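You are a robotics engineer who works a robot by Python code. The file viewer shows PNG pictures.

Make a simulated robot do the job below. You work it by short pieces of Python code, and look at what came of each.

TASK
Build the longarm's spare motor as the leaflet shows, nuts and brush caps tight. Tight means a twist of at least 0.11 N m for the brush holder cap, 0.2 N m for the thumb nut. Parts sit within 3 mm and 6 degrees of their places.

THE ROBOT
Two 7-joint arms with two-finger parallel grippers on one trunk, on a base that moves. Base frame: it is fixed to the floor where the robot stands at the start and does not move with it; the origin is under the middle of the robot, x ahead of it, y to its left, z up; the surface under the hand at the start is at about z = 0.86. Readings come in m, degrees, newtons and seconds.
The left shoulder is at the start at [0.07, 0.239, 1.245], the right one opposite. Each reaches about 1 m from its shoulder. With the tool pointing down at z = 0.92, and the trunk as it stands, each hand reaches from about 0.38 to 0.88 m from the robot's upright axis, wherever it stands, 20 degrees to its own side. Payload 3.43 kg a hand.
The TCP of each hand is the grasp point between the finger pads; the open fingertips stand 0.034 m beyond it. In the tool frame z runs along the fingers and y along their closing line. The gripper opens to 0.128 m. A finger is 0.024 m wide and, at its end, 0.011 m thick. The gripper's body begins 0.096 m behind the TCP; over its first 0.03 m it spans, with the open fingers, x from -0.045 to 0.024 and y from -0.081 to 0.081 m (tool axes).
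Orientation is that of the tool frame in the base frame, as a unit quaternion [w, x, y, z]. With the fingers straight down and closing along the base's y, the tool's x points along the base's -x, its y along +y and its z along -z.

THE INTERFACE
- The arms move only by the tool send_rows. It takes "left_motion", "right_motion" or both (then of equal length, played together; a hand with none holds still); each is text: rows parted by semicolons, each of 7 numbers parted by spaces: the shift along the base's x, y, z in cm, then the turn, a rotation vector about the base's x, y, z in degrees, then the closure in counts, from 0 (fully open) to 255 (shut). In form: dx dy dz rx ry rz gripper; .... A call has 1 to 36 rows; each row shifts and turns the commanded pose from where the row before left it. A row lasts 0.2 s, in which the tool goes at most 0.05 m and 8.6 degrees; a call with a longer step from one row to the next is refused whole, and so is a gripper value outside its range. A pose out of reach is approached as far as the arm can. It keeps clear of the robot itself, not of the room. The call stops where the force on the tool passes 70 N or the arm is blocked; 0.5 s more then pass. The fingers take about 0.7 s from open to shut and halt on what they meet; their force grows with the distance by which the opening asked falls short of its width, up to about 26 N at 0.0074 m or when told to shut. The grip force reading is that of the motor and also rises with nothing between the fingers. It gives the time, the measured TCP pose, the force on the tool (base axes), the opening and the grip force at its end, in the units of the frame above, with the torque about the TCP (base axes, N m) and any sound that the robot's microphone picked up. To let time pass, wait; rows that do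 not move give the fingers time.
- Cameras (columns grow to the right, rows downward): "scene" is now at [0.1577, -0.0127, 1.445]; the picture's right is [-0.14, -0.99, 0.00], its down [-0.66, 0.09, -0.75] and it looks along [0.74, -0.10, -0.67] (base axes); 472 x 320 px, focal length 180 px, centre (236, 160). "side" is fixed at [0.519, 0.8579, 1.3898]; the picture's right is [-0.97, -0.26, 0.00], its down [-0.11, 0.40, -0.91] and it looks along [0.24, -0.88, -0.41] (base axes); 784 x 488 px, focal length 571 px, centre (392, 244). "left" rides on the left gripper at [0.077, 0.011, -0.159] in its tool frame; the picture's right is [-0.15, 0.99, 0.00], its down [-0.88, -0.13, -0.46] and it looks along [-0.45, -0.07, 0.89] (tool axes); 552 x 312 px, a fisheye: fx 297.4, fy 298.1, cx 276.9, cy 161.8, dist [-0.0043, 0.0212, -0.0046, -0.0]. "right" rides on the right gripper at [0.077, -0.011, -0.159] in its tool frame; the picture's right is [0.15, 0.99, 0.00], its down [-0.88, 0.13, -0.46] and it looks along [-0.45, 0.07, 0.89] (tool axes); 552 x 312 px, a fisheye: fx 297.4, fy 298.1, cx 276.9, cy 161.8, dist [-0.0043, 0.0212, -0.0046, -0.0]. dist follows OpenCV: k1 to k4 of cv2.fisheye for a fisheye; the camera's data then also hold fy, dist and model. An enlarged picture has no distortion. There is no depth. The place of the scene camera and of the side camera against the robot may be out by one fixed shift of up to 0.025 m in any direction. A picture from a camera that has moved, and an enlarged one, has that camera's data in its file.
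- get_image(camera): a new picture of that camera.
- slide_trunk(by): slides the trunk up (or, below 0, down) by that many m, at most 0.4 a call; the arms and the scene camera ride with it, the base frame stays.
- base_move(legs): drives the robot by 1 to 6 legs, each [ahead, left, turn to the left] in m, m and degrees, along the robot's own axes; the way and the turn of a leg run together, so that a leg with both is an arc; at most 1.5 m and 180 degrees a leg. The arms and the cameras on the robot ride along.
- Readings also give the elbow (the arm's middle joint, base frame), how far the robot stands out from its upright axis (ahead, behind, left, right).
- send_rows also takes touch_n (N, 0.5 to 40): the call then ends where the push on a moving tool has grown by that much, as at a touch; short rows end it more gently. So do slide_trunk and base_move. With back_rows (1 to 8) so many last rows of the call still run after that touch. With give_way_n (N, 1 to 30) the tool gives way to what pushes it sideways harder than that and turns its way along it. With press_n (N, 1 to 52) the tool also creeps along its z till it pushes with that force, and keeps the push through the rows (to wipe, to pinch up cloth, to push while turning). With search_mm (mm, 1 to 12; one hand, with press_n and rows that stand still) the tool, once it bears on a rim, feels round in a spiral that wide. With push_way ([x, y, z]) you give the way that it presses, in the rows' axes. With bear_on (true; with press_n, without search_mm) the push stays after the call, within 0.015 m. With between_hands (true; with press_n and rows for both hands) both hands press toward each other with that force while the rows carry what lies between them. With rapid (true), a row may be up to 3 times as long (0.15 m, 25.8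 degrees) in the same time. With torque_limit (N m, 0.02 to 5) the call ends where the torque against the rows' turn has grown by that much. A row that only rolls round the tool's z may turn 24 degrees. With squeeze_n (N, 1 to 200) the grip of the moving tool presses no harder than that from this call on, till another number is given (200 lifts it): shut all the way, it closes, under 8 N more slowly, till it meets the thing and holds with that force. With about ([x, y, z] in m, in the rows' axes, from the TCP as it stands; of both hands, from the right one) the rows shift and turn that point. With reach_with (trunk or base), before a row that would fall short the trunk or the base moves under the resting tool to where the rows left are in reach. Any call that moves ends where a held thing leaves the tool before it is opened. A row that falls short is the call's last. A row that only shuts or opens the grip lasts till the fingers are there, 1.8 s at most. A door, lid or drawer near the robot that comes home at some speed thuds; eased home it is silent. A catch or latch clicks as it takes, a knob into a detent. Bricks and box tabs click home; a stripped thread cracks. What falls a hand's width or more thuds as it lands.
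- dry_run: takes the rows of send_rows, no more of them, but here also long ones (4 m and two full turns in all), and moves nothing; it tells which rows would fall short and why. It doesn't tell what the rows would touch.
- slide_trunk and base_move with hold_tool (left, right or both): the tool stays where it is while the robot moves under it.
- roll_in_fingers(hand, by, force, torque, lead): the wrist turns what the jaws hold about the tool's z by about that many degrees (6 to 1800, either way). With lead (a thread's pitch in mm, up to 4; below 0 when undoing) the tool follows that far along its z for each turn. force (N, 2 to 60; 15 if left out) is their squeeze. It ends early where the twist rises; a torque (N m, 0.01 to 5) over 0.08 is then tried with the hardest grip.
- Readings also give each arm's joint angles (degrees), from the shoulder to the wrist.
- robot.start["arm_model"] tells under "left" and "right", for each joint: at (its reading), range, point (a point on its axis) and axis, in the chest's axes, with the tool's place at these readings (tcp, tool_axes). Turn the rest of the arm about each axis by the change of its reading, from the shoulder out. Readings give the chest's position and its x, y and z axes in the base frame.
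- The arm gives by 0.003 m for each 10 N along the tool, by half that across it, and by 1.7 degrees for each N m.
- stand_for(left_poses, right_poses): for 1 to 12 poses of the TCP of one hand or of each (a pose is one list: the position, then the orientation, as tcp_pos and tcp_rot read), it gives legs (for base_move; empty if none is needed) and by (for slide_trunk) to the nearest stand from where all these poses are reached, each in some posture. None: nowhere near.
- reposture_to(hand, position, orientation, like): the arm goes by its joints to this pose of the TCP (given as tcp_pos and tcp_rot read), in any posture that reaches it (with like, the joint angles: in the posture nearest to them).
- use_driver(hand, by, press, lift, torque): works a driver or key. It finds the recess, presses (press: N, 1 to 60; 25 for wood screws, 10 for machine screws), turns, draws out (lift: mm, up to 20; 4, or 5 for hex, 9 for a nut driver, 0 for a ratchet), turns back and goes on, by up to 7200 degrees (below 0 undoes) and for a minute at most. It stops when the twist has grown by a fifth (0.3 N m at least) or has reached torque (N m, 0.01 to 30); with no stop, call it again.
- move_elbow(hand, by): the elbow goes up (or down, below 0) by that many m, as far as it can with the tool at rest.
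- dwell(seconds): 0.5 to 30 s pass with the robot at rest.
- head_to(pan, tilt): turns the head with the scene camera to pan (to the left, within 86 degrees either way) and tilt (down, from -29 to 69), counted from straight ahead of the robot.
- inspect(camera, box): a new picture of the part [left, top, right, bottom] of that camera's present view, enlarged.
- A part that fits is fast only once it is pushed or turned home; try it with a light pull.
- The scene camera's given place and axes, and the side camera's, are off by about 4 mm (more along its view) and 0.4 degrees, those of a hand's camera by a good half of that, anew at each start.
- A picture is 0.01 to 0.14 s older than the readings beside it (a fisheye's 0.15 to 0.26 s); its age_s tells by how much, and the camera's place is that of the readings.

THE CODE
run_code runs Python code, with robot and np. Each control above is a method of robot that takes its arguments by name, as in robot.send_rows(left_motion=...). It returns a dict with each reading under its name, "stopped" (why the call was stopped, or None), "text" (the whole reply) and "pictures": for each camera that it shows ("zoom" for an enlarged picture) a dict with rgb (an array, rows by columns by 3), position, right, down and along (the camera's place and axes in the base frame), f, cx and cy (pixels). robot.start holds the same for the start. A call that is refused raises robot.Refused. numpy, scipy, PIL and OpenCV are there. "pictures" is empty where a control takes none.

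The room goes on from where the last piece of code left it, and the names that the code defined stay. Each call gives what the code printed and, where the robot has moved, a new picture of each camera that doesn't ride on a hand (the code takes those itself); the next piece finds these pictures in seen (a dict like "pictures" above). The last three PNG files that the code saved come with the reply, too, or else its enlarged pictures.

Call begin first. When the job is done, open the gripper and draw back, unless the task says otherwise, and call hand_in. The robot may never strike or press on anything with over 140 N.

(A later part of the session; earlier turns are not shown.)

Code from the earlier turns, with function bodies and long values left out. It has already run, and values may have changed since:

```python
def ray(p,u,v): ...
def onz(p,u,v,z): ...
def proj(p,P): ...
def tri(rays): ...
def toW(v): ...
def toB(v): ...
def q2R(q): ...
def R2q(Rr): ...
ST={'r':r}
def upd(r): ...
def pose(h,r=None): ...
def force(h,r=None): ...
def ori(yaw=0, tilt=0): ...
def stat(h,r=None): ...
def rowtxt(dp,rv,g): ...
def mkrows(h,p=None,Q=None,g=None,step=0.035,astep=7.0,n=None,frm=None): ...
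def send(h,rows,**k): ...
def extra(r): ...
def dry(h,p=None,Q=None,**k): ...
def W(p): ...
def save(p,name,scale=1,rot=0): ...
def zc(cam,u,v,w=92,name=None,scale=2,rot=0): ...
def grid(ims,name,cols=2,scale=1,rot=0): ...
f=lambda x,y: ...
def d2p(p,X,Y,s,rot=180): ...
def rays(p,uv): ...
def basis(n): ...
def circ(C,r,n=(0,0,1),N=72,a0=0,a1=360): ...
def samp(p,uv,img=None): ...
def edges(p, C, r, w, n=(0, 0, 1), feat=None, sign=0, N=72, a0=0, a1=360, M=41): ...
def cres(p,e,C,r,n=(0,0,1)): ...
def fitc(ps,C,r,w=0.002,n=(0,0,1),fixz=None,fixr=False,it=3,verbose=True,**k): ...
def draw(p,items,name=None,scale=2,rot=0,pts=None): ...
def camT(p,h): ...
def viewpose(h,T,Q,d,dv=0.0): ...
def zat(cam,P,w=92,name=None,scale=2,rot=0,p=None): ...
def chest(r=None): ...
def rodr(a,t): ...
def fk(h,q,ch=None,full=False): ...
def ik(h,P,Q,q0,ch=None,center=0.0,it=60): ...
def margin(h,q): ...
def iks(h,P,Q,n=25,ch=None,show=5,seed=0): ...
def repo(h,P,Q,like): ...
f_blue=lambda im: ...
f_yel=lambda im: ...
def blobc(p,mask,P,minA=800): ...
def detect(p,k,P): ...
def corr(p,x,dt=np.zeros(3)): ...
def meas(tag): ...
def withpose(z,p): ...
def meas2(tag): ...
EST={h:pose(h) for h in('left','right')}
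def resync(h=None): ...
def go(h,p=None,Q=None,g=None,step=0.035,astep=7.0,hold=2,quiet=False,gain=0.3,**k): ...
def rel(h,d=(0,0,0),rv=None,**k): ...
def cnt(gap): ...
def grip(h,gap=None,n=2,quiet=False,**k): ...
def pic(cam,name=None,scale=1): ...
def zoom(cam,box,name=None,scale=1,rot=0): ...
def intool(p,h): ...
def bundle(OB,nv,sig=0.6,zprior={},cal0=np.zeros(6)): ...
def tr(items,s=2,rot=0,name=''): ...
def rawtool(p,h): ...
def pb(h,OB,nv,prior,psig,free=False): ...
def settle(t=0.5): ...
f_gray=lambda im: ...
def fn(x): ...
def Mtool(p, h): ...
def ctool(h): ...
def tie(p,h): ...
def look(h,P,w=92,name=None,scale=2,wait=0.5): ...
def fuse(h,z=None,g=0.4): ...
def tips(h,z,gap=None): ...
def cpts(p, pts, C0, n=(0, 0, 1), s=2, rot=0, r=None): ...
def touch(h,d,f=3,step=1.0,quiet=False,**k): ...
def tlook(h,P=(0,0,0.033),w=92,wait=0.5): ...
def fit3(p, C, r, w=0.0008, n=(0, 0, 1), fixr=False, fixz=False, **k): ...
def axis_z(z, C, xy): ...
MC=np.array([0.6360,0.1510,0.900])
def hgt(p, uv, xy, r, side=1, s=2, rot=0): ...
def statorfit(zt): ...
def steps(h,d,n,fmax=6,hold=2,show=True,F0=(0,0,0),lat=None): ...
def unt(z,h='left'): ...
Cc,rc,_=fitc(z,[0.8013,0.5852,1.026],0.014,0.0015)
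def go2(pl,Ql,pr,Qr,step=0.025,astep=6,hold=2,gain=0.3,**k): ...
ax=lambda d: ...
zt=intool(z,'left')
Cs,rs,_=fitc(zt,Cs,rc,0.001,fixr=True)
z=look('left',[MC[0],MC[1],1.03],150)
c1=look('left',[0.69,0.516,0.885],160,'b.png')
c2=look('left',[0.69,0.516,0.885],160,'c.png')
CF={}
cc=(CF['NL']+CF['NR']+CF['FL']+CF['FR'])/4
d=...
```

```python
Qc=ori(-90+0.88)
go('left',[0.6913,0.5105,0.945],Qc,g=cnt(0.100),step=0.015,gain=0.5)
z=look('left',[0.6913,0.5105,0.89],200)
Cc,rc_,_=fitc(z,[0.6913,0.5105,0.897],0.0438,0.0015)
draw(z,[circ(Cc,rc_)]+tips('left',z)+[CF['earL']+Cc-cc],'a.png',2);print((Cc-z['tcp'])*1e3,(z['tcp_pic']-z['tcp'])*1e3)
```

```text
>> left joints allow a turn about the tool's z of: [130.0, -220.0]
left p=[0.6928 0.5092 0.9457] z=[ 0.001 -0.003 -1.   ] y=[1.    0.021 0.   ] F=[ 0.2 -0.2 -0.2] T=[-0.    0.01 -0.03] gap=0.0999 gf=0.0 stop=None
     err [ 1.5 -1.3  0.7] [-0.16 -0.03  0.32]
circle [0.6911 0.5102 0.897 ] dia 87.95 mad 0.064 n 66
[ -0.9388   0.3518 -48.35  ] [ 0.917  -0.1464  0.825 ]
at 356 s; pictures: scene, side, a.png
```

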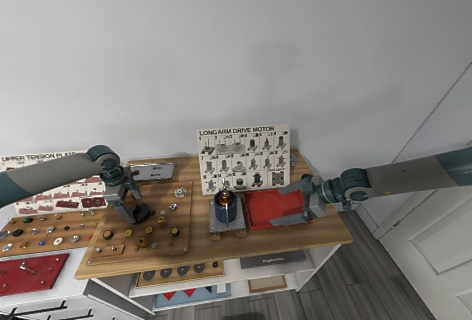

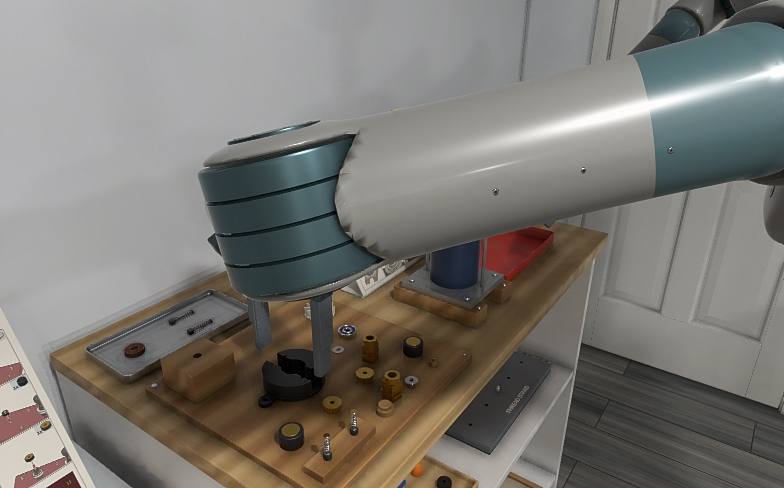

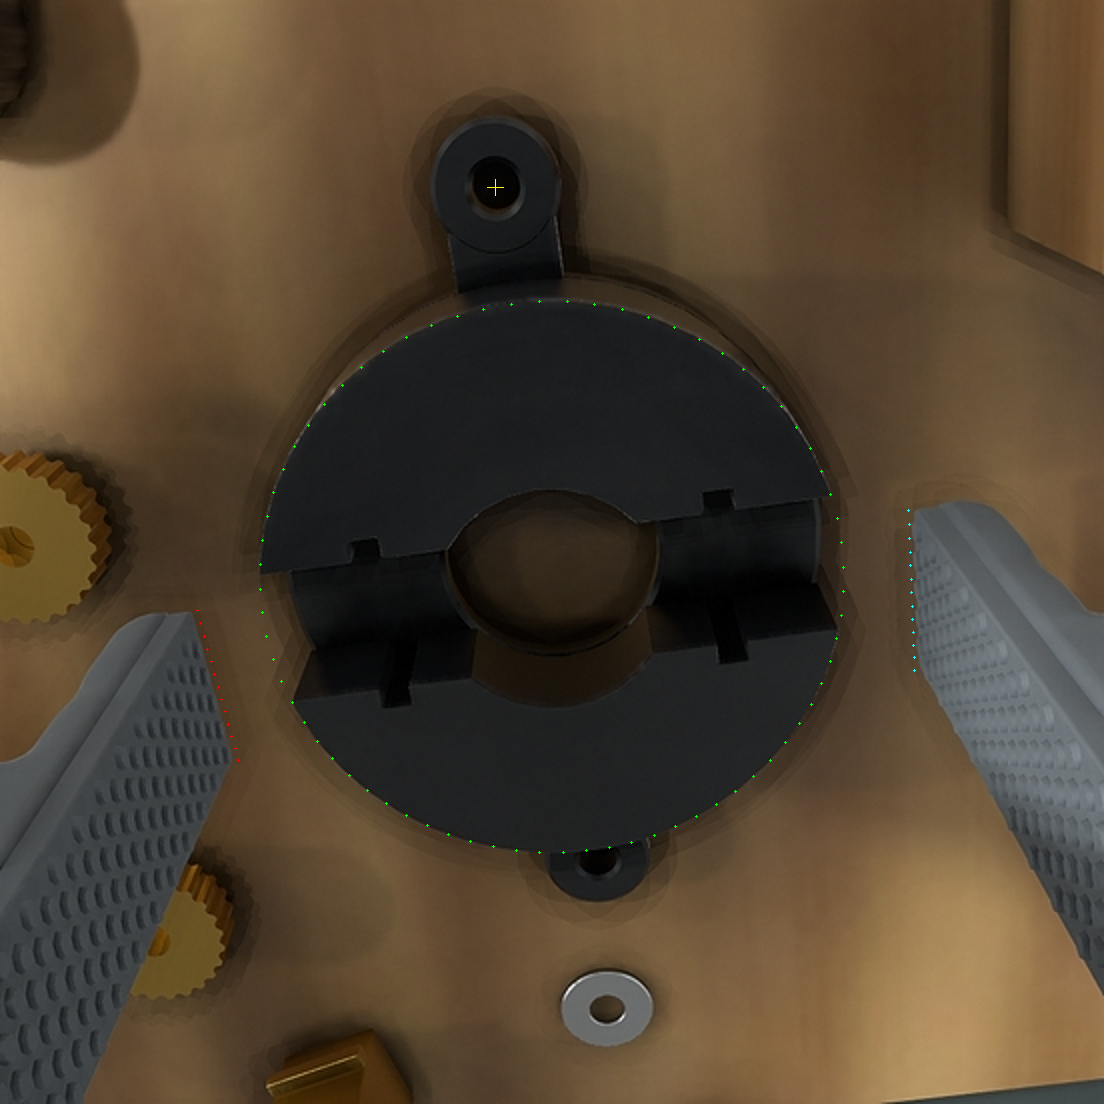

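```python
go('left',[Cc[0],Cc[1],0.914],Qc,step=0.008,gain=0,quiet=True)
z=look('left',[0.6913,0.5105,0.89],200)
C,_,_=fitc(z,Cc,rc_,0.0015);d=(C-z['tcp'])*1e3;print(d)
if np.hypot(*d[:2])>0.4: rel('left',[d[0],d[1],0],quiet=True)
grip('left',None,n=4,squeeze_n=18)
rel('left',[0,0,20],step=0.005)
zt=tlook('left',[0.01,0,0.025],220)
Cs,rs,_=fitc(zt,[0,0,0.017],0.044,0.0015,fixr=True)
draw(zt,[circ(Cs,rs),circ(Cs+[0.057,0,0.019],0.0044)],'a.png',2);
```

```text
circle [0.6918 0.5088 0.897 ] dia 88.79 mad 0.061 n 70
[  0.6352  -1.4143 -17.    ]
  >> left joints allow a turn about the tool's z of: [130.0, -220.0]
left p=[0.6923 0.5098 0.9137] z=[-0.001 -0.004 -1.   ] y=[ 1.     0.011 -0.001] F=[0.1 0.1 0. ] T=[ 0.01 -0.04 -0.03] gap=0.0853 gf=15.1 stop=None
  >> left joints allow a turn about the tool's z of: [130.0, -220.0]
left p=[0.6915 0.5091 0.9334] z=[-0.003 -0.005 -1.   ] y=[ 1.     0.011 -0.003] F=[-0.  -0.  -1.3] T=[ 0.   -0.01  0.  ] gap=0.0853 gf=15.2 stop=None
     err [-0.3  0.3 -0.6] [-0.28  0.2  -0.26]
circle [ 0.0006 -0.      0.0159] dia 88.0 mad 0.048 n 70
at 362 s; pictures: scene, side, a.png
```

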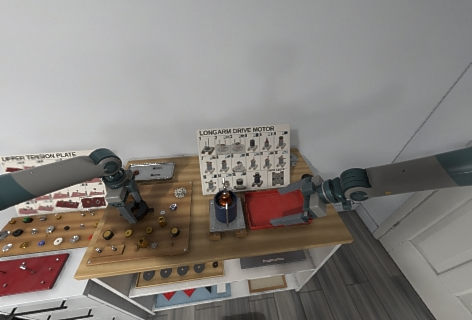

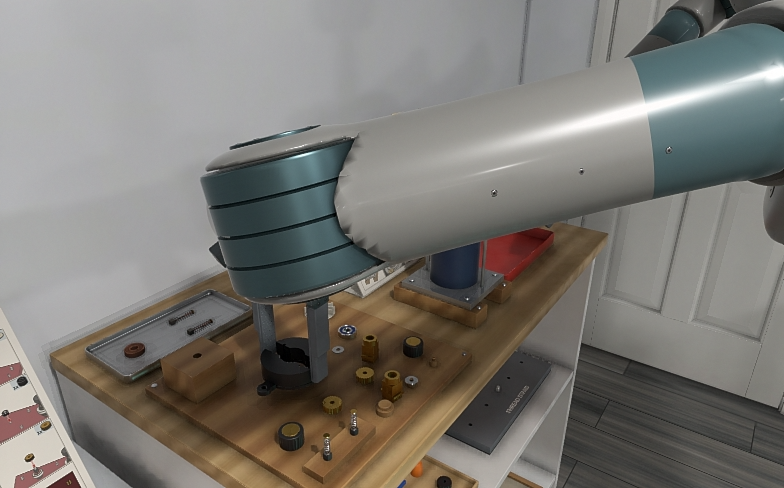

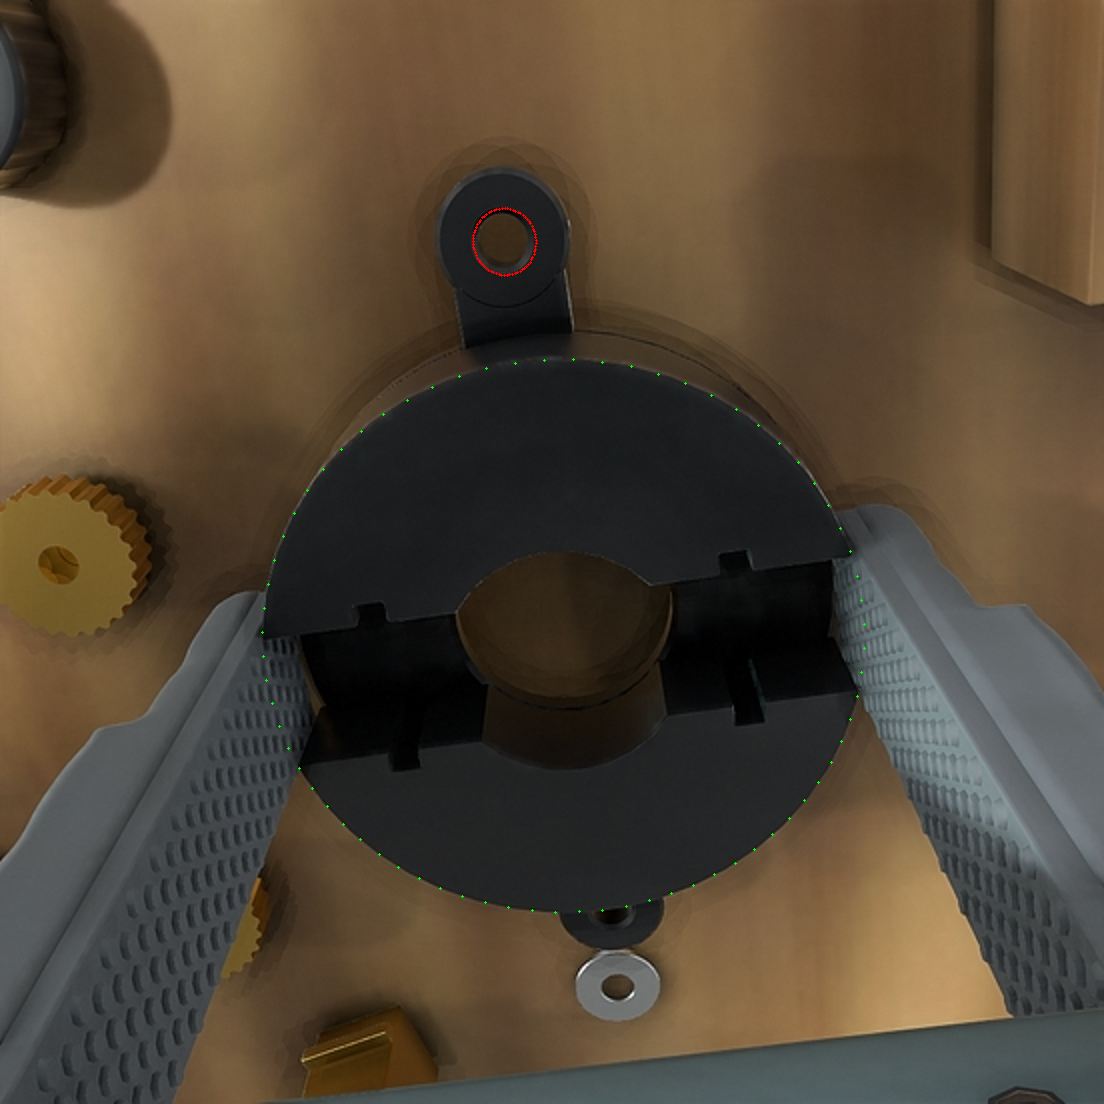

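```python
go('left',[0.66,0.48,1.13],ori(-45),step=0.025,quiet=True)
P=np.array([MC[0]+Cs[0],MC[1],1.13])
go('left',P,ori(0),step=0.025)
print(ST['r']['right_joint angles'],chest()[0])
for P_,Q_ in[([0.636,-0.02,1.06],ori(90,65)),([0.636,0.05,1.012],ori(90,90))]:
    print(P_);iks('right',P_,Q_,n=30)
```

```text
>> left joints allow a turn about the tool's z of: [250.0, -80.0]
left p=[0.636  0.1527 1.1312] z=[-0.     0.002 -1.   ] y=[0.003 1.    0.002] F=[ 0.  -0.8 -1.4] T=[-0.02  0.03 -0.01] gap=0.0853 gf=15.2 stop=None
     err [-0.6  1.7  1.2] [ 0.11  0.02 -0.15]
[110.8, 62.3, -146.8, 125.2, -112.7, 11.0, -172.5] [0.0759 0.1937 1.3396]
[0.636, -0.02, 1.06]
   [ 57.  60. -72.  98. -42.  54.  98.] margin 46.0 elbow [ 0.35 -0.4   1.22]
   [ 30.  46. -25.  98. 112. -76. -65.] margin 39.0 elbow [ 0.32 -0.34  1.09]
   [106.  -2. 147.  98.  84.  98.   7.] margin 0.0 elbow [ 0.56 -0.05  1.43]
[0.636, 0.05, 1.012]
   [ 40.  48. -62.  86. -22.  57.  73.] margin 58.0 elbow [ 0.35 -0.34  1.11]
   [ 19.  25. -12.  86. 116. -81. -80.] margin 34.0 elbow [ 0.3  -0.22  0.98]
   [  70.   49. -112.   86. -162.  -56. -137.] margin 2.0 elbow [ 0.43 -0.35  1.22]
at 368 s; pictures: scene, side
```

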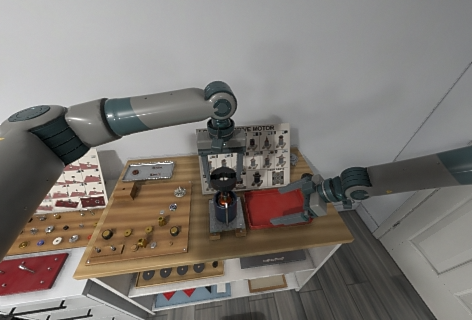

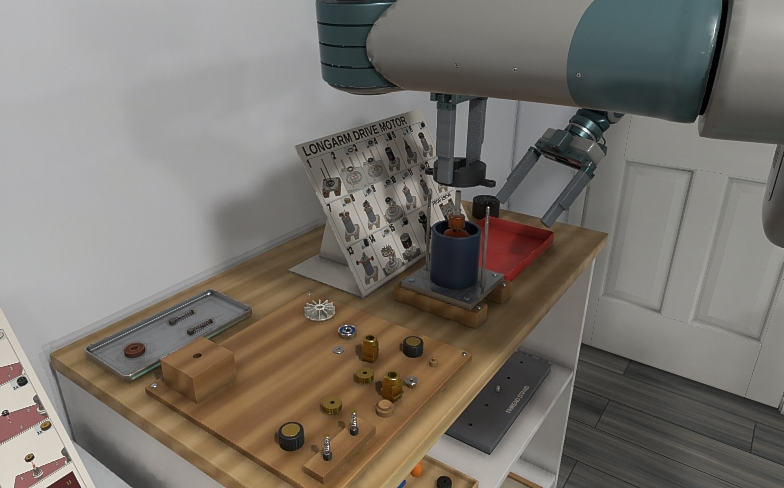

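```python
def ok(h,p=None,Q=None,verbose=True):
    rows=mkrows(h,p,Q,n=12,frm=EST[h]);r=robot.dry_run(**{h+'_motion':'; '.join(rows)})
    good='every row is in reach' in r['text']
    if not good and verbose: print('DRY:',r['text'][:330])
    return good
assert ok('right',[0.56,-0.17,1.14],ori(35,25))
go('right',[0.56,-0.17,1.14],ori(35,25),quiet=True)
P_=np.array([0.60,-0.17,1.13]);q,e=ik('right',P_,ori(90,65),[57,60,-72,98,-42,54,98],center=0.5);print(q,e)
repo('right',P_,ori(90,65),q);resync('right')
assert ok('right',[0.636,-0.03,1.07],ori(90,62))
go('right',[0.636,-0.03,1.07],ori(90,62),gain=0.5)
go('left',[MC[0]+Cs[0],MC[1],1.096],ori(0),step=0.008,gain=0.5)
z=look('left',[MC[0]-0.02,MC[1],1.06],220)
zt=intool(z,'left');Cs,rs,_=fitc(zt,Cs,0.044,0.001,fixr=True)
pt=lambda v:z['tcp']+z['M']@(Cs+np.array(v)*1e-3)
draw(z,[circ(pt([0,0,0]),rs),circ(pt([57,0,19]),0.0044),[MC[0]-0.057,MC[1],1.05],circ([MC[0],MC[1],1.0685],0.005)],'a.png',2);print((z['tcp_pic']-z['tcp'])*1e3,pt([57,0,25]),pt([-57,0,25]))
zr=look('right',[MC[0],MC[1],1.05],150,wait=0);draw(zr,[circ(pt([57,0,25]),0.009),circ(pt([-57,0,25]),0.009),[MC[0]-0.057,MC[1],1.05],[MC[0]+0.057,MC[1],1.05]],'b.png',2,180);
```

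```text
right p=[ 0.5608 -0.1716  1.1363] z=[ 0.35   0.245 -0.904] y=[-0.576  0.817 -0.002] F=[-0.3 -0.4  0. ] T=[0.02 0.01 0.01] gap=0.128 gf=0.0 stop=None
     err [ 0.8 -1.6 -3.7] [ 0.08 -0.29  0.17]
[ 55.9971  74.1565 -63.3187  92.8032 -33.7371  72.043   91.9883] 1.9962565275402746e-16
right p=[ 0.6008 -0.17    1.1285] z=[-0.003  0.908 -0.42 ] y=[-1.    -0.004 -0.002] F=[-0.4  0.4  0.3] T=[ 0.04 -0.01 -0.03] gap=0.128 gf=0.1 stop=None
[90.0, 76.3, -103.9, 94.1, -22.7, 68.1, 84.1] [ 0.2757 -0.4516  1.3155]
  >> right joints allow a turn about the tool's z of: [110.0, -290.0]
right p=[ 0.6351 -0.0312  1.0717] z=[-0.005  0.884 -0.467] y=[-1.    -0.003  0.006] F=[-0.   0.2 -0.3] T=[0.04 0.05 0.04] gap=0.128 gf=0.2 stop=None
     err [-0.9 -1.2  1.7] [0.16 0.37 0.16]
  >> left joints allow a turn about the tool's z of: [250.0, -90.0]
left p=[0.6361 0.1527 1.0941] z=[-0.001  0.004 -1.   ] y=[0.007 1.    0.004] F=[ 0.1 -0.1 -1.6] T=[ 0.01 -0.03  0.02] gap=0.0853 gf=14.8 stop=None
     err [-0.5  1.7 -1.9] [ 0.23  0.04 -0.39]
circle [ 0.0005 -0.0001  0.0159] dia 88.0 mad 0.091 n 67
[-0.4539  0.7142 -0.2729] [0.5789 0.1522 1.0541] [0.6929 0.1515 1.0542]
at 382 s; pictures: scene, side, a.png, b.png
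```

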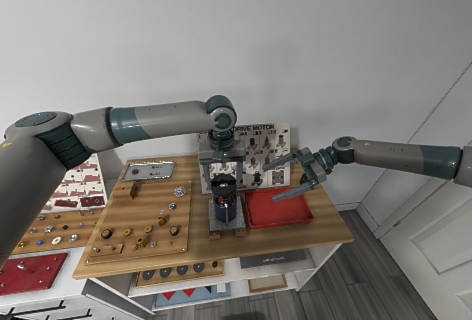

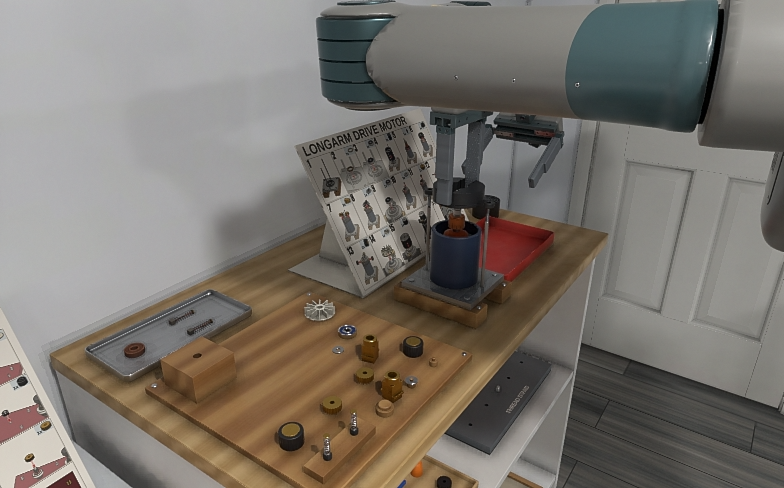

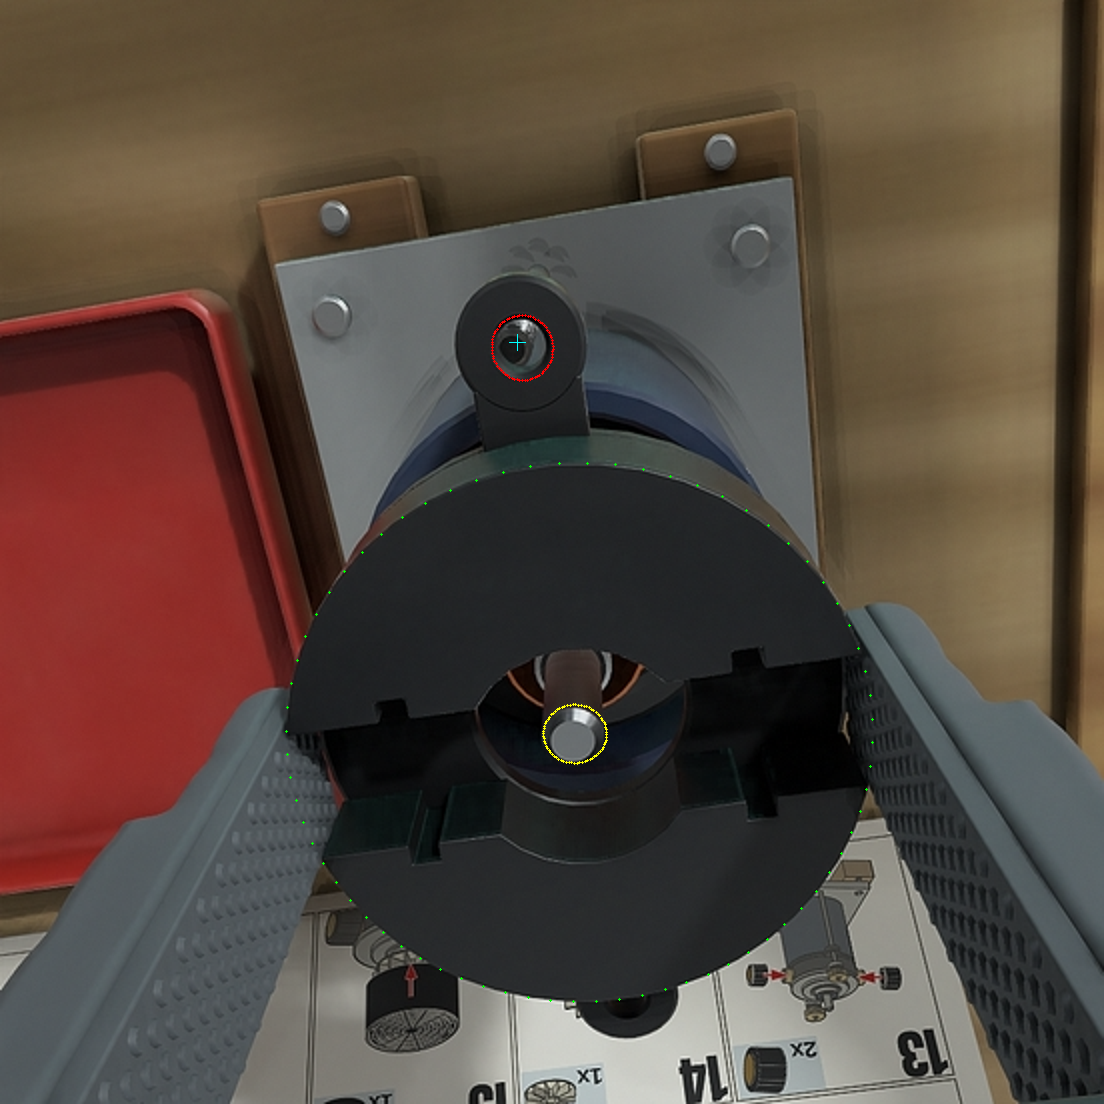

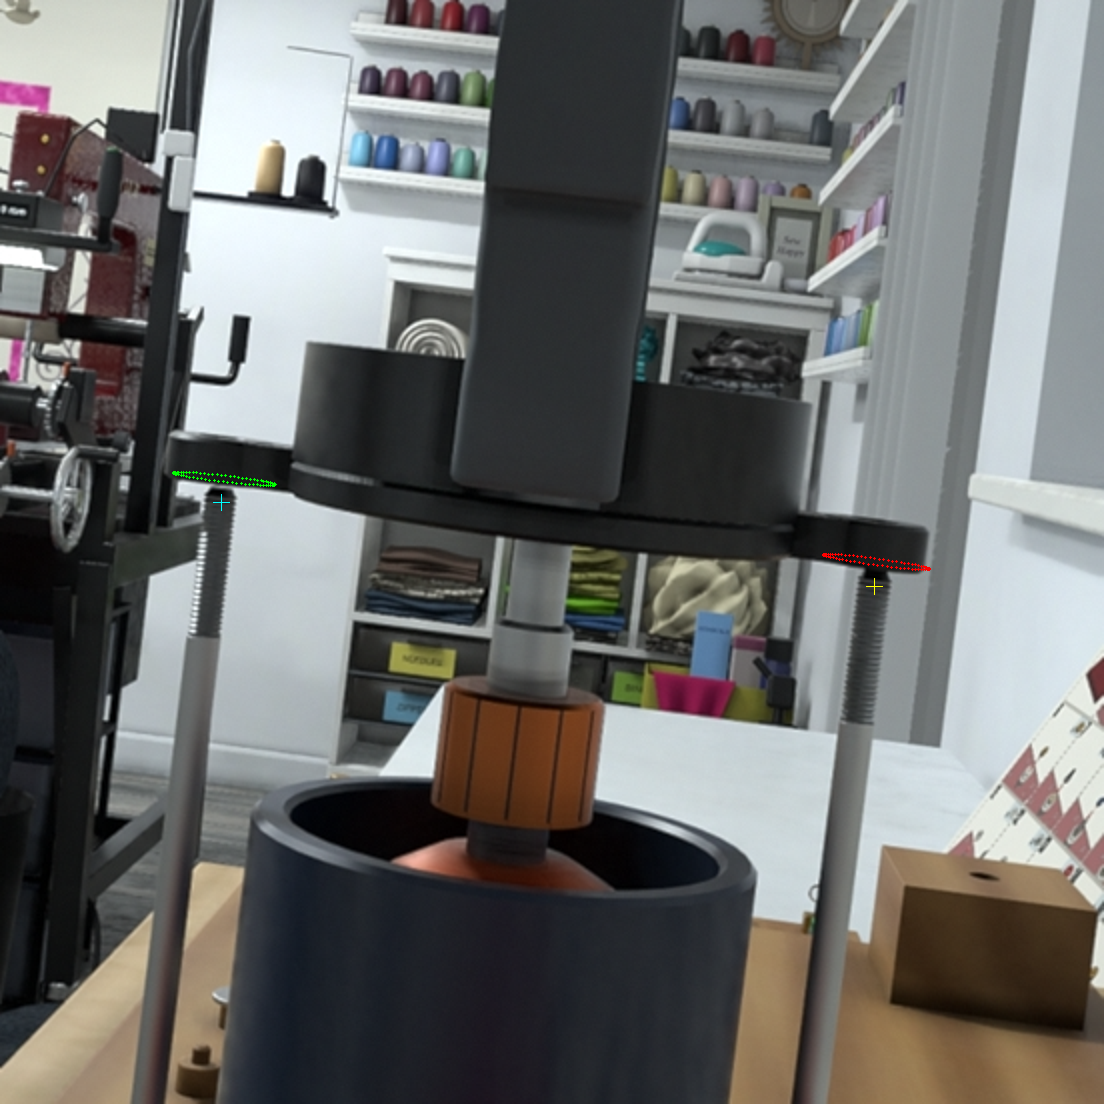

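```python
rel('left',[0,-1.2,0],rv=[0,0,0.3],quiet=True)
z=look('left',pt([57,0,19]),92)
draw(z,[circ(pt([57,0,19]),0.0044),circ([MC[0]-0.057,MC[1],1.0522],0.002)],'a.png',2);print(pt([57,0,25]),pt([-57,0,25]))
o=steps('left',[0,0,-1.5],8,3,F0=[0,0,-1.3],lat=4)
```

```text
[0.5788 0.1505 1.0542] [0.6928 0.1509 1.0541]
0 cmd [ 636.4  150.6 1093.6] meas [ 637.1  150.6 1092.9] F [ 0.3 -0.4 -1.9] T [-0.03 -0.02 -0.02]  
1 cmd [ 636.4  150.6 1092. ] meas [ 636.   150.  1092.5] F [ 0.8 -0.2 -0.3] T [-0.01 -0.16 -0.02]  
2 cmd [ 636.4  150.6 1090.6] meas [ 636.4  150.4 1090.6] F [ 1.9 -0.7 -0.8] T [-0.02 -0.09 -0.04]  
3 cmd [ 636.4  150.6 1089. ] meas [ 636.4  151.1 1089.5] F [ 2.1 -0.3 -1. ] T [-0.05 -0.17 -0.03]  
4 cmd [ 636.4  150.6 1087.5] meas [ 635.6  149.8 1087.8] F [ 2.  -0.8 -1.1] T [-0.03 -0.12 -0.05]  
5 cmd [ 636.4  150.6 1086. ] meas [ 637.2  151.5 1086.8] F [ 0.  -0.5 -1.6] T [ 0.    0.02 -0.01]  
6 cmd [ 636.4  150.6 1084.5] meas [ 635.3  150.8 1083.5] F [ 0.7 -0.4 -1.5] T [0.02 0.01 0.01]  
7 cmd [ 636.4  150.6 1083. ] meas [ 636.5  149.7 1084.2] F [ 0.6 -0.3 -1.3] T [-0.01 -0.04 -0.04]
at 388 s; pictures: scene, side, a.png
```

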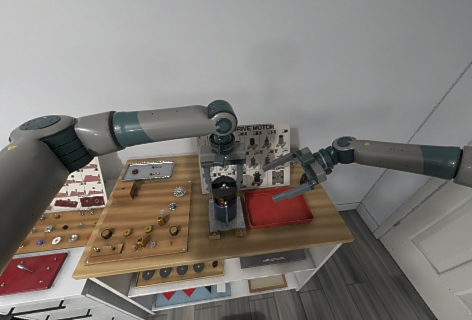

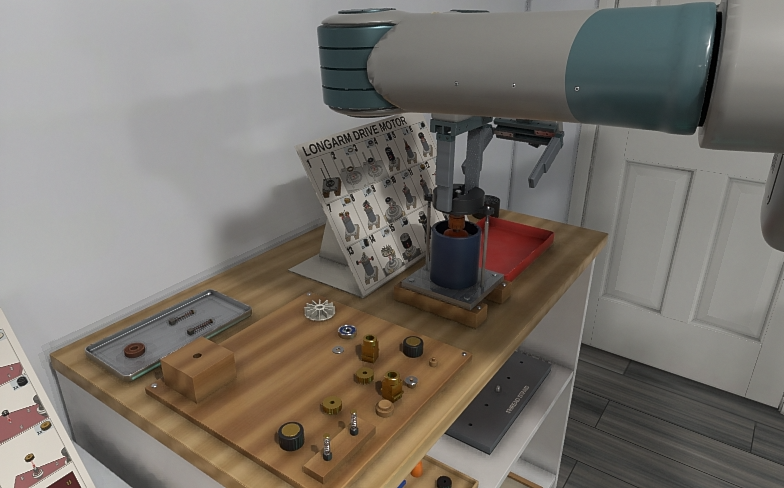

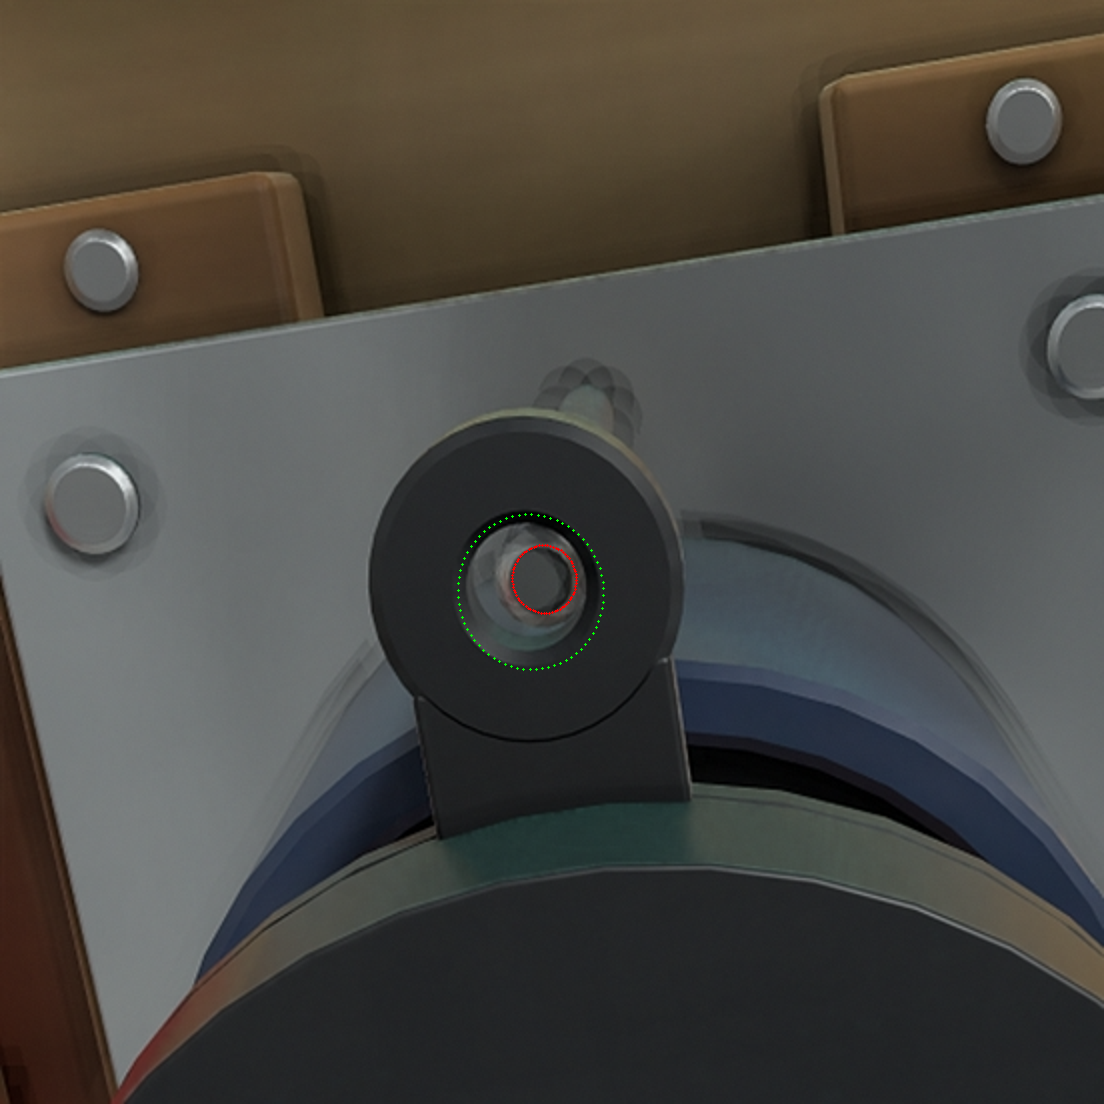

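```python
rel('left',[0.3,-0.1,0],quiet=True)
o=steps('left',[0,0,-4],10,3,F0=[0,0,-1.3],lat=5)
if EST['left'][0][2]<1.045: o=steps('left',[0,0,-1],10,5,F0=[0,0,-1.3],lat=5)
zr=look('right',[MC[0],MC[1],1.02],150);save(zr,'b.png',2,180)
```

```text
0 cmd [ 636.7  150.5 1079. ] meas [ 637.4  152.1 1079. ] F [ 0.5 -0.6 -1.6] T [-0.03  0.01  0.01]  
1 cmd [ 636.7  150.5 1075. ] meas [ 635.8  150.9 1075.8] F [ 0.4  0.3 -1.5] T [-0.   -0.02 -0.07]  
2 cmd [ 636.7  150.5 1071. ] meas [ 637.   150.6 1071.4] F [ 0.   0.2 -1.7] T [ 0.   -0.01 -0.06]  
3 cmd [ 636.7  150.5 1067. ] meas [ 637.9  150.1 1068.2] F [-0.2 -0.2 -2. ] T [-0.01 -0.   -0.02]  
4 cmd [ 636.7  150.5 1063. ] meas [ 636.9  150.9 1063.1] F [ 0.7  0.2 -1.8] T [ 0.   -0.01 -0.01]  
5 cmd [ 636.7  150.5 1059. ] meas [ 637.4  150.3 1059.5] F [ 0.4  0.4 -1.4] T [-0.    0.01  0.02]  
6 cmd [ 636.7  150.5 1055. ] meas [ 636.6  150.3 1055.7] F [ 0.2 -0.5 -1.7] T [-0.   -0.02  0.05]  
7 cmd [ 636.7  150.5 1051. ] meas [ 637.8  150.6 1051.1] F [ 0.2 -0.2 -1.6] T [ 0.07 -0.02  0.02]  
8 cmd [ 636.7  150.5 1047. ] meas [ 637.   151.1 1046.8] F [ 0.6 -0.3 -1.3] T [-0.01 -0.03 -0.04]  
9 cmd [ 636.7  150.5 1043. ] meas [ 635.1  149.6 1043.9] F [ 0.3  1.2 -1.2] T [ 0.   -0.03 -0.03]  
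0 cmd [ 636.7  150.5 1042. ] meas [ 636.1  150.8 1042.1] F [ 1.3  0.1 -1. ] T [-0.02 -0.07 -0.04]  
1 cmd [ 636.7  150.5 1041. ] meas [ 636.2  150.5 1041.6] F [ 0.9  1.5 -1.1] T [ 0.03 -0.01 -0.09]  
2 cmd [ 636.7  150.5 1040. ] meas [ 636.1  150.8 1040.9] F [-0.3  1.   1.3] T [-0.09 -0.01 -0.05]  
3 cmd [ 636.7  150.5 1039. ] meas [ 635.9  150.9 1040.8] F [-1.2  0.9  4.2] T [-0.16 -0.08 -0.08]
at 400 s; pictures: scene, side, b.png
```

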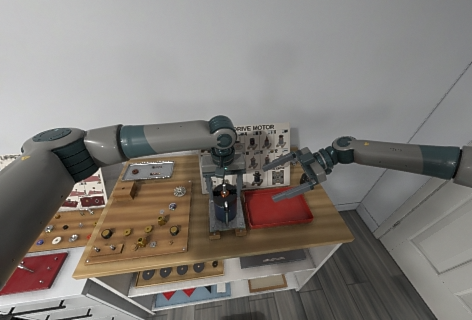

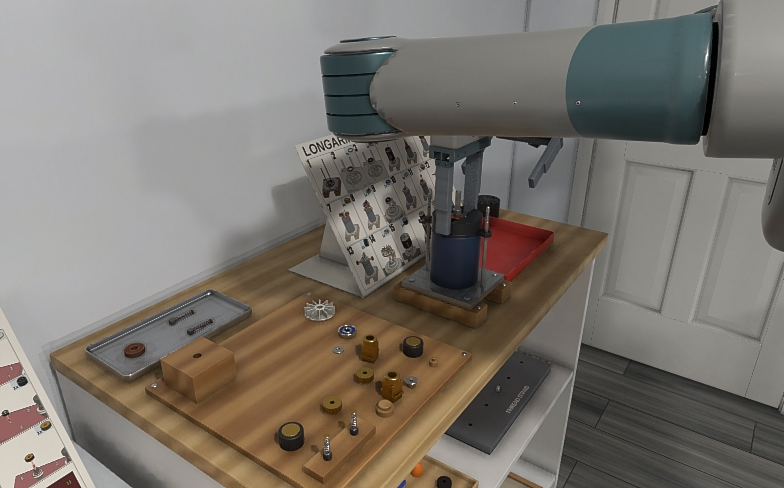

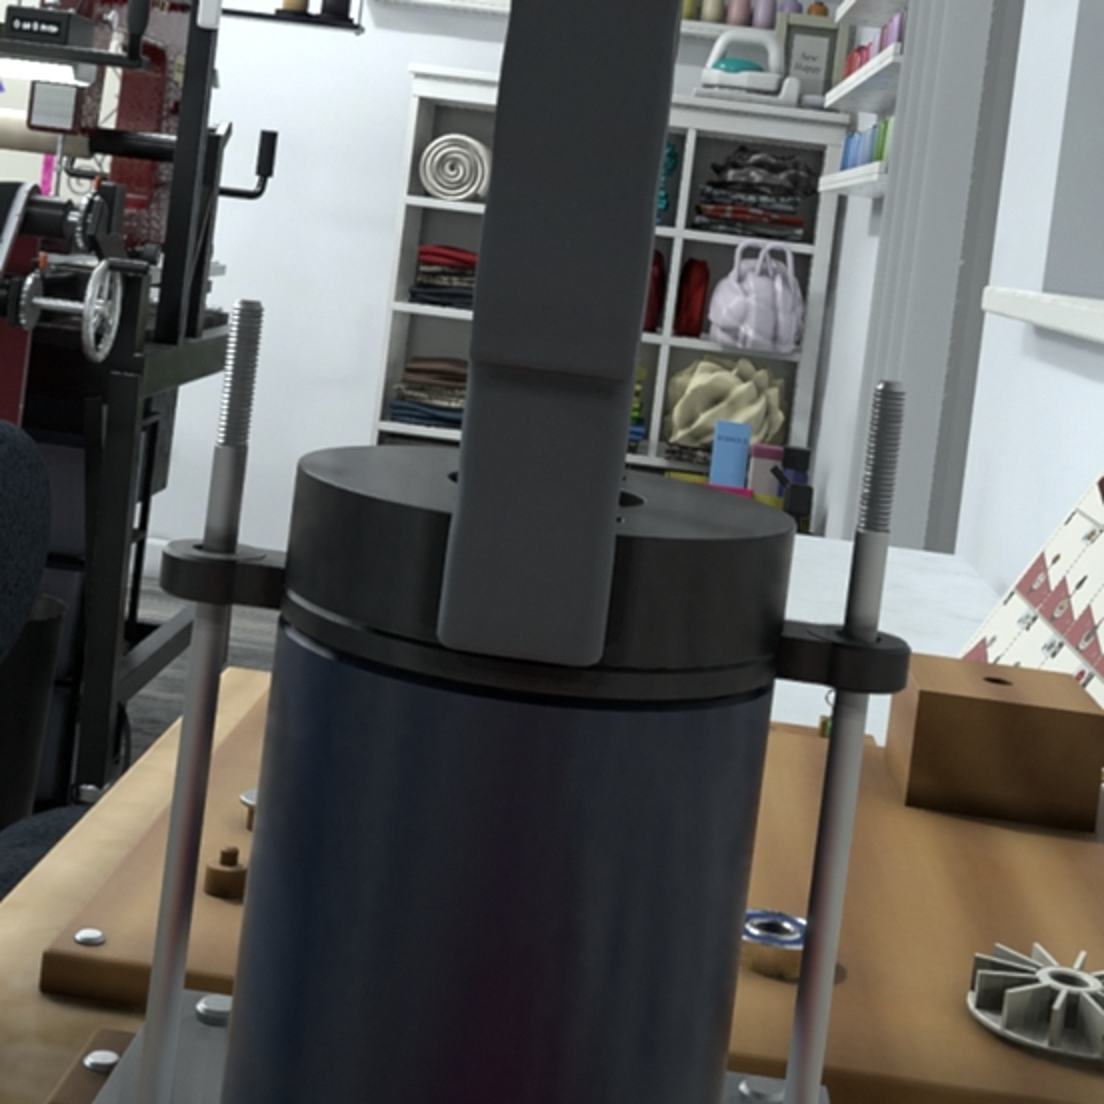

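```python
rel('left',[0,0,1.5],quiet=True)
grip('left',0.1,n=5,quiet=True)
go('left',[MC[0],MC[1],1.125],ori(0),step=0.012,gain=0.5,quiet=True)
z=look('left',[MC[0],MC[1],1.03],170)
Ccar,_,_=fitc(z,[MC[0],MC[1],1.025],0.044,0.0015,fixr=True,fixz=True)
draw(z,[circ(Ccar,0.044),circ([MC[0],MC[1],1.024],0.014),circ([MC[0],MC[1],1.0685],0.005),[MC[0]-0.057,MC[1],1.052]],'a.png',2);print((z['tcp_pic']-z['tcp'])*1e3)
go('left',[0.60,0.35,1.125],ori(0),g=0,quiet=True)
go('left',[0.585,0.43,1.0],ori(0),quiet=True)
h1=look('left',[0.60,0.43,0.89],190,'b.png')
go('left',[0.60,0.52,0.98],ori(-90,25),quiet=True)
h2=look('left',[0.60,0.43,0.89],190,'c.png')
```

```text
circle [0.6366 0.1511 1.025 ] dia 88.0 mad 0.062 n 64
[-0.241   0.0051  0.5663]
left p=[0.6002 0.521  0.9835] z=[-0.002 -0.422 -0.906] y=[ 1.     0.002 -0.003] F=[0.2 0.1 0.1] T=[0.02 0.02 0.02] gap=0.1279 gf=0.0 stop=None
     err [0.2 1.  3.5] [0.01 0.18 0.11]
at 414 s; pictures: scene, side, a.png, b.png, c.png
```

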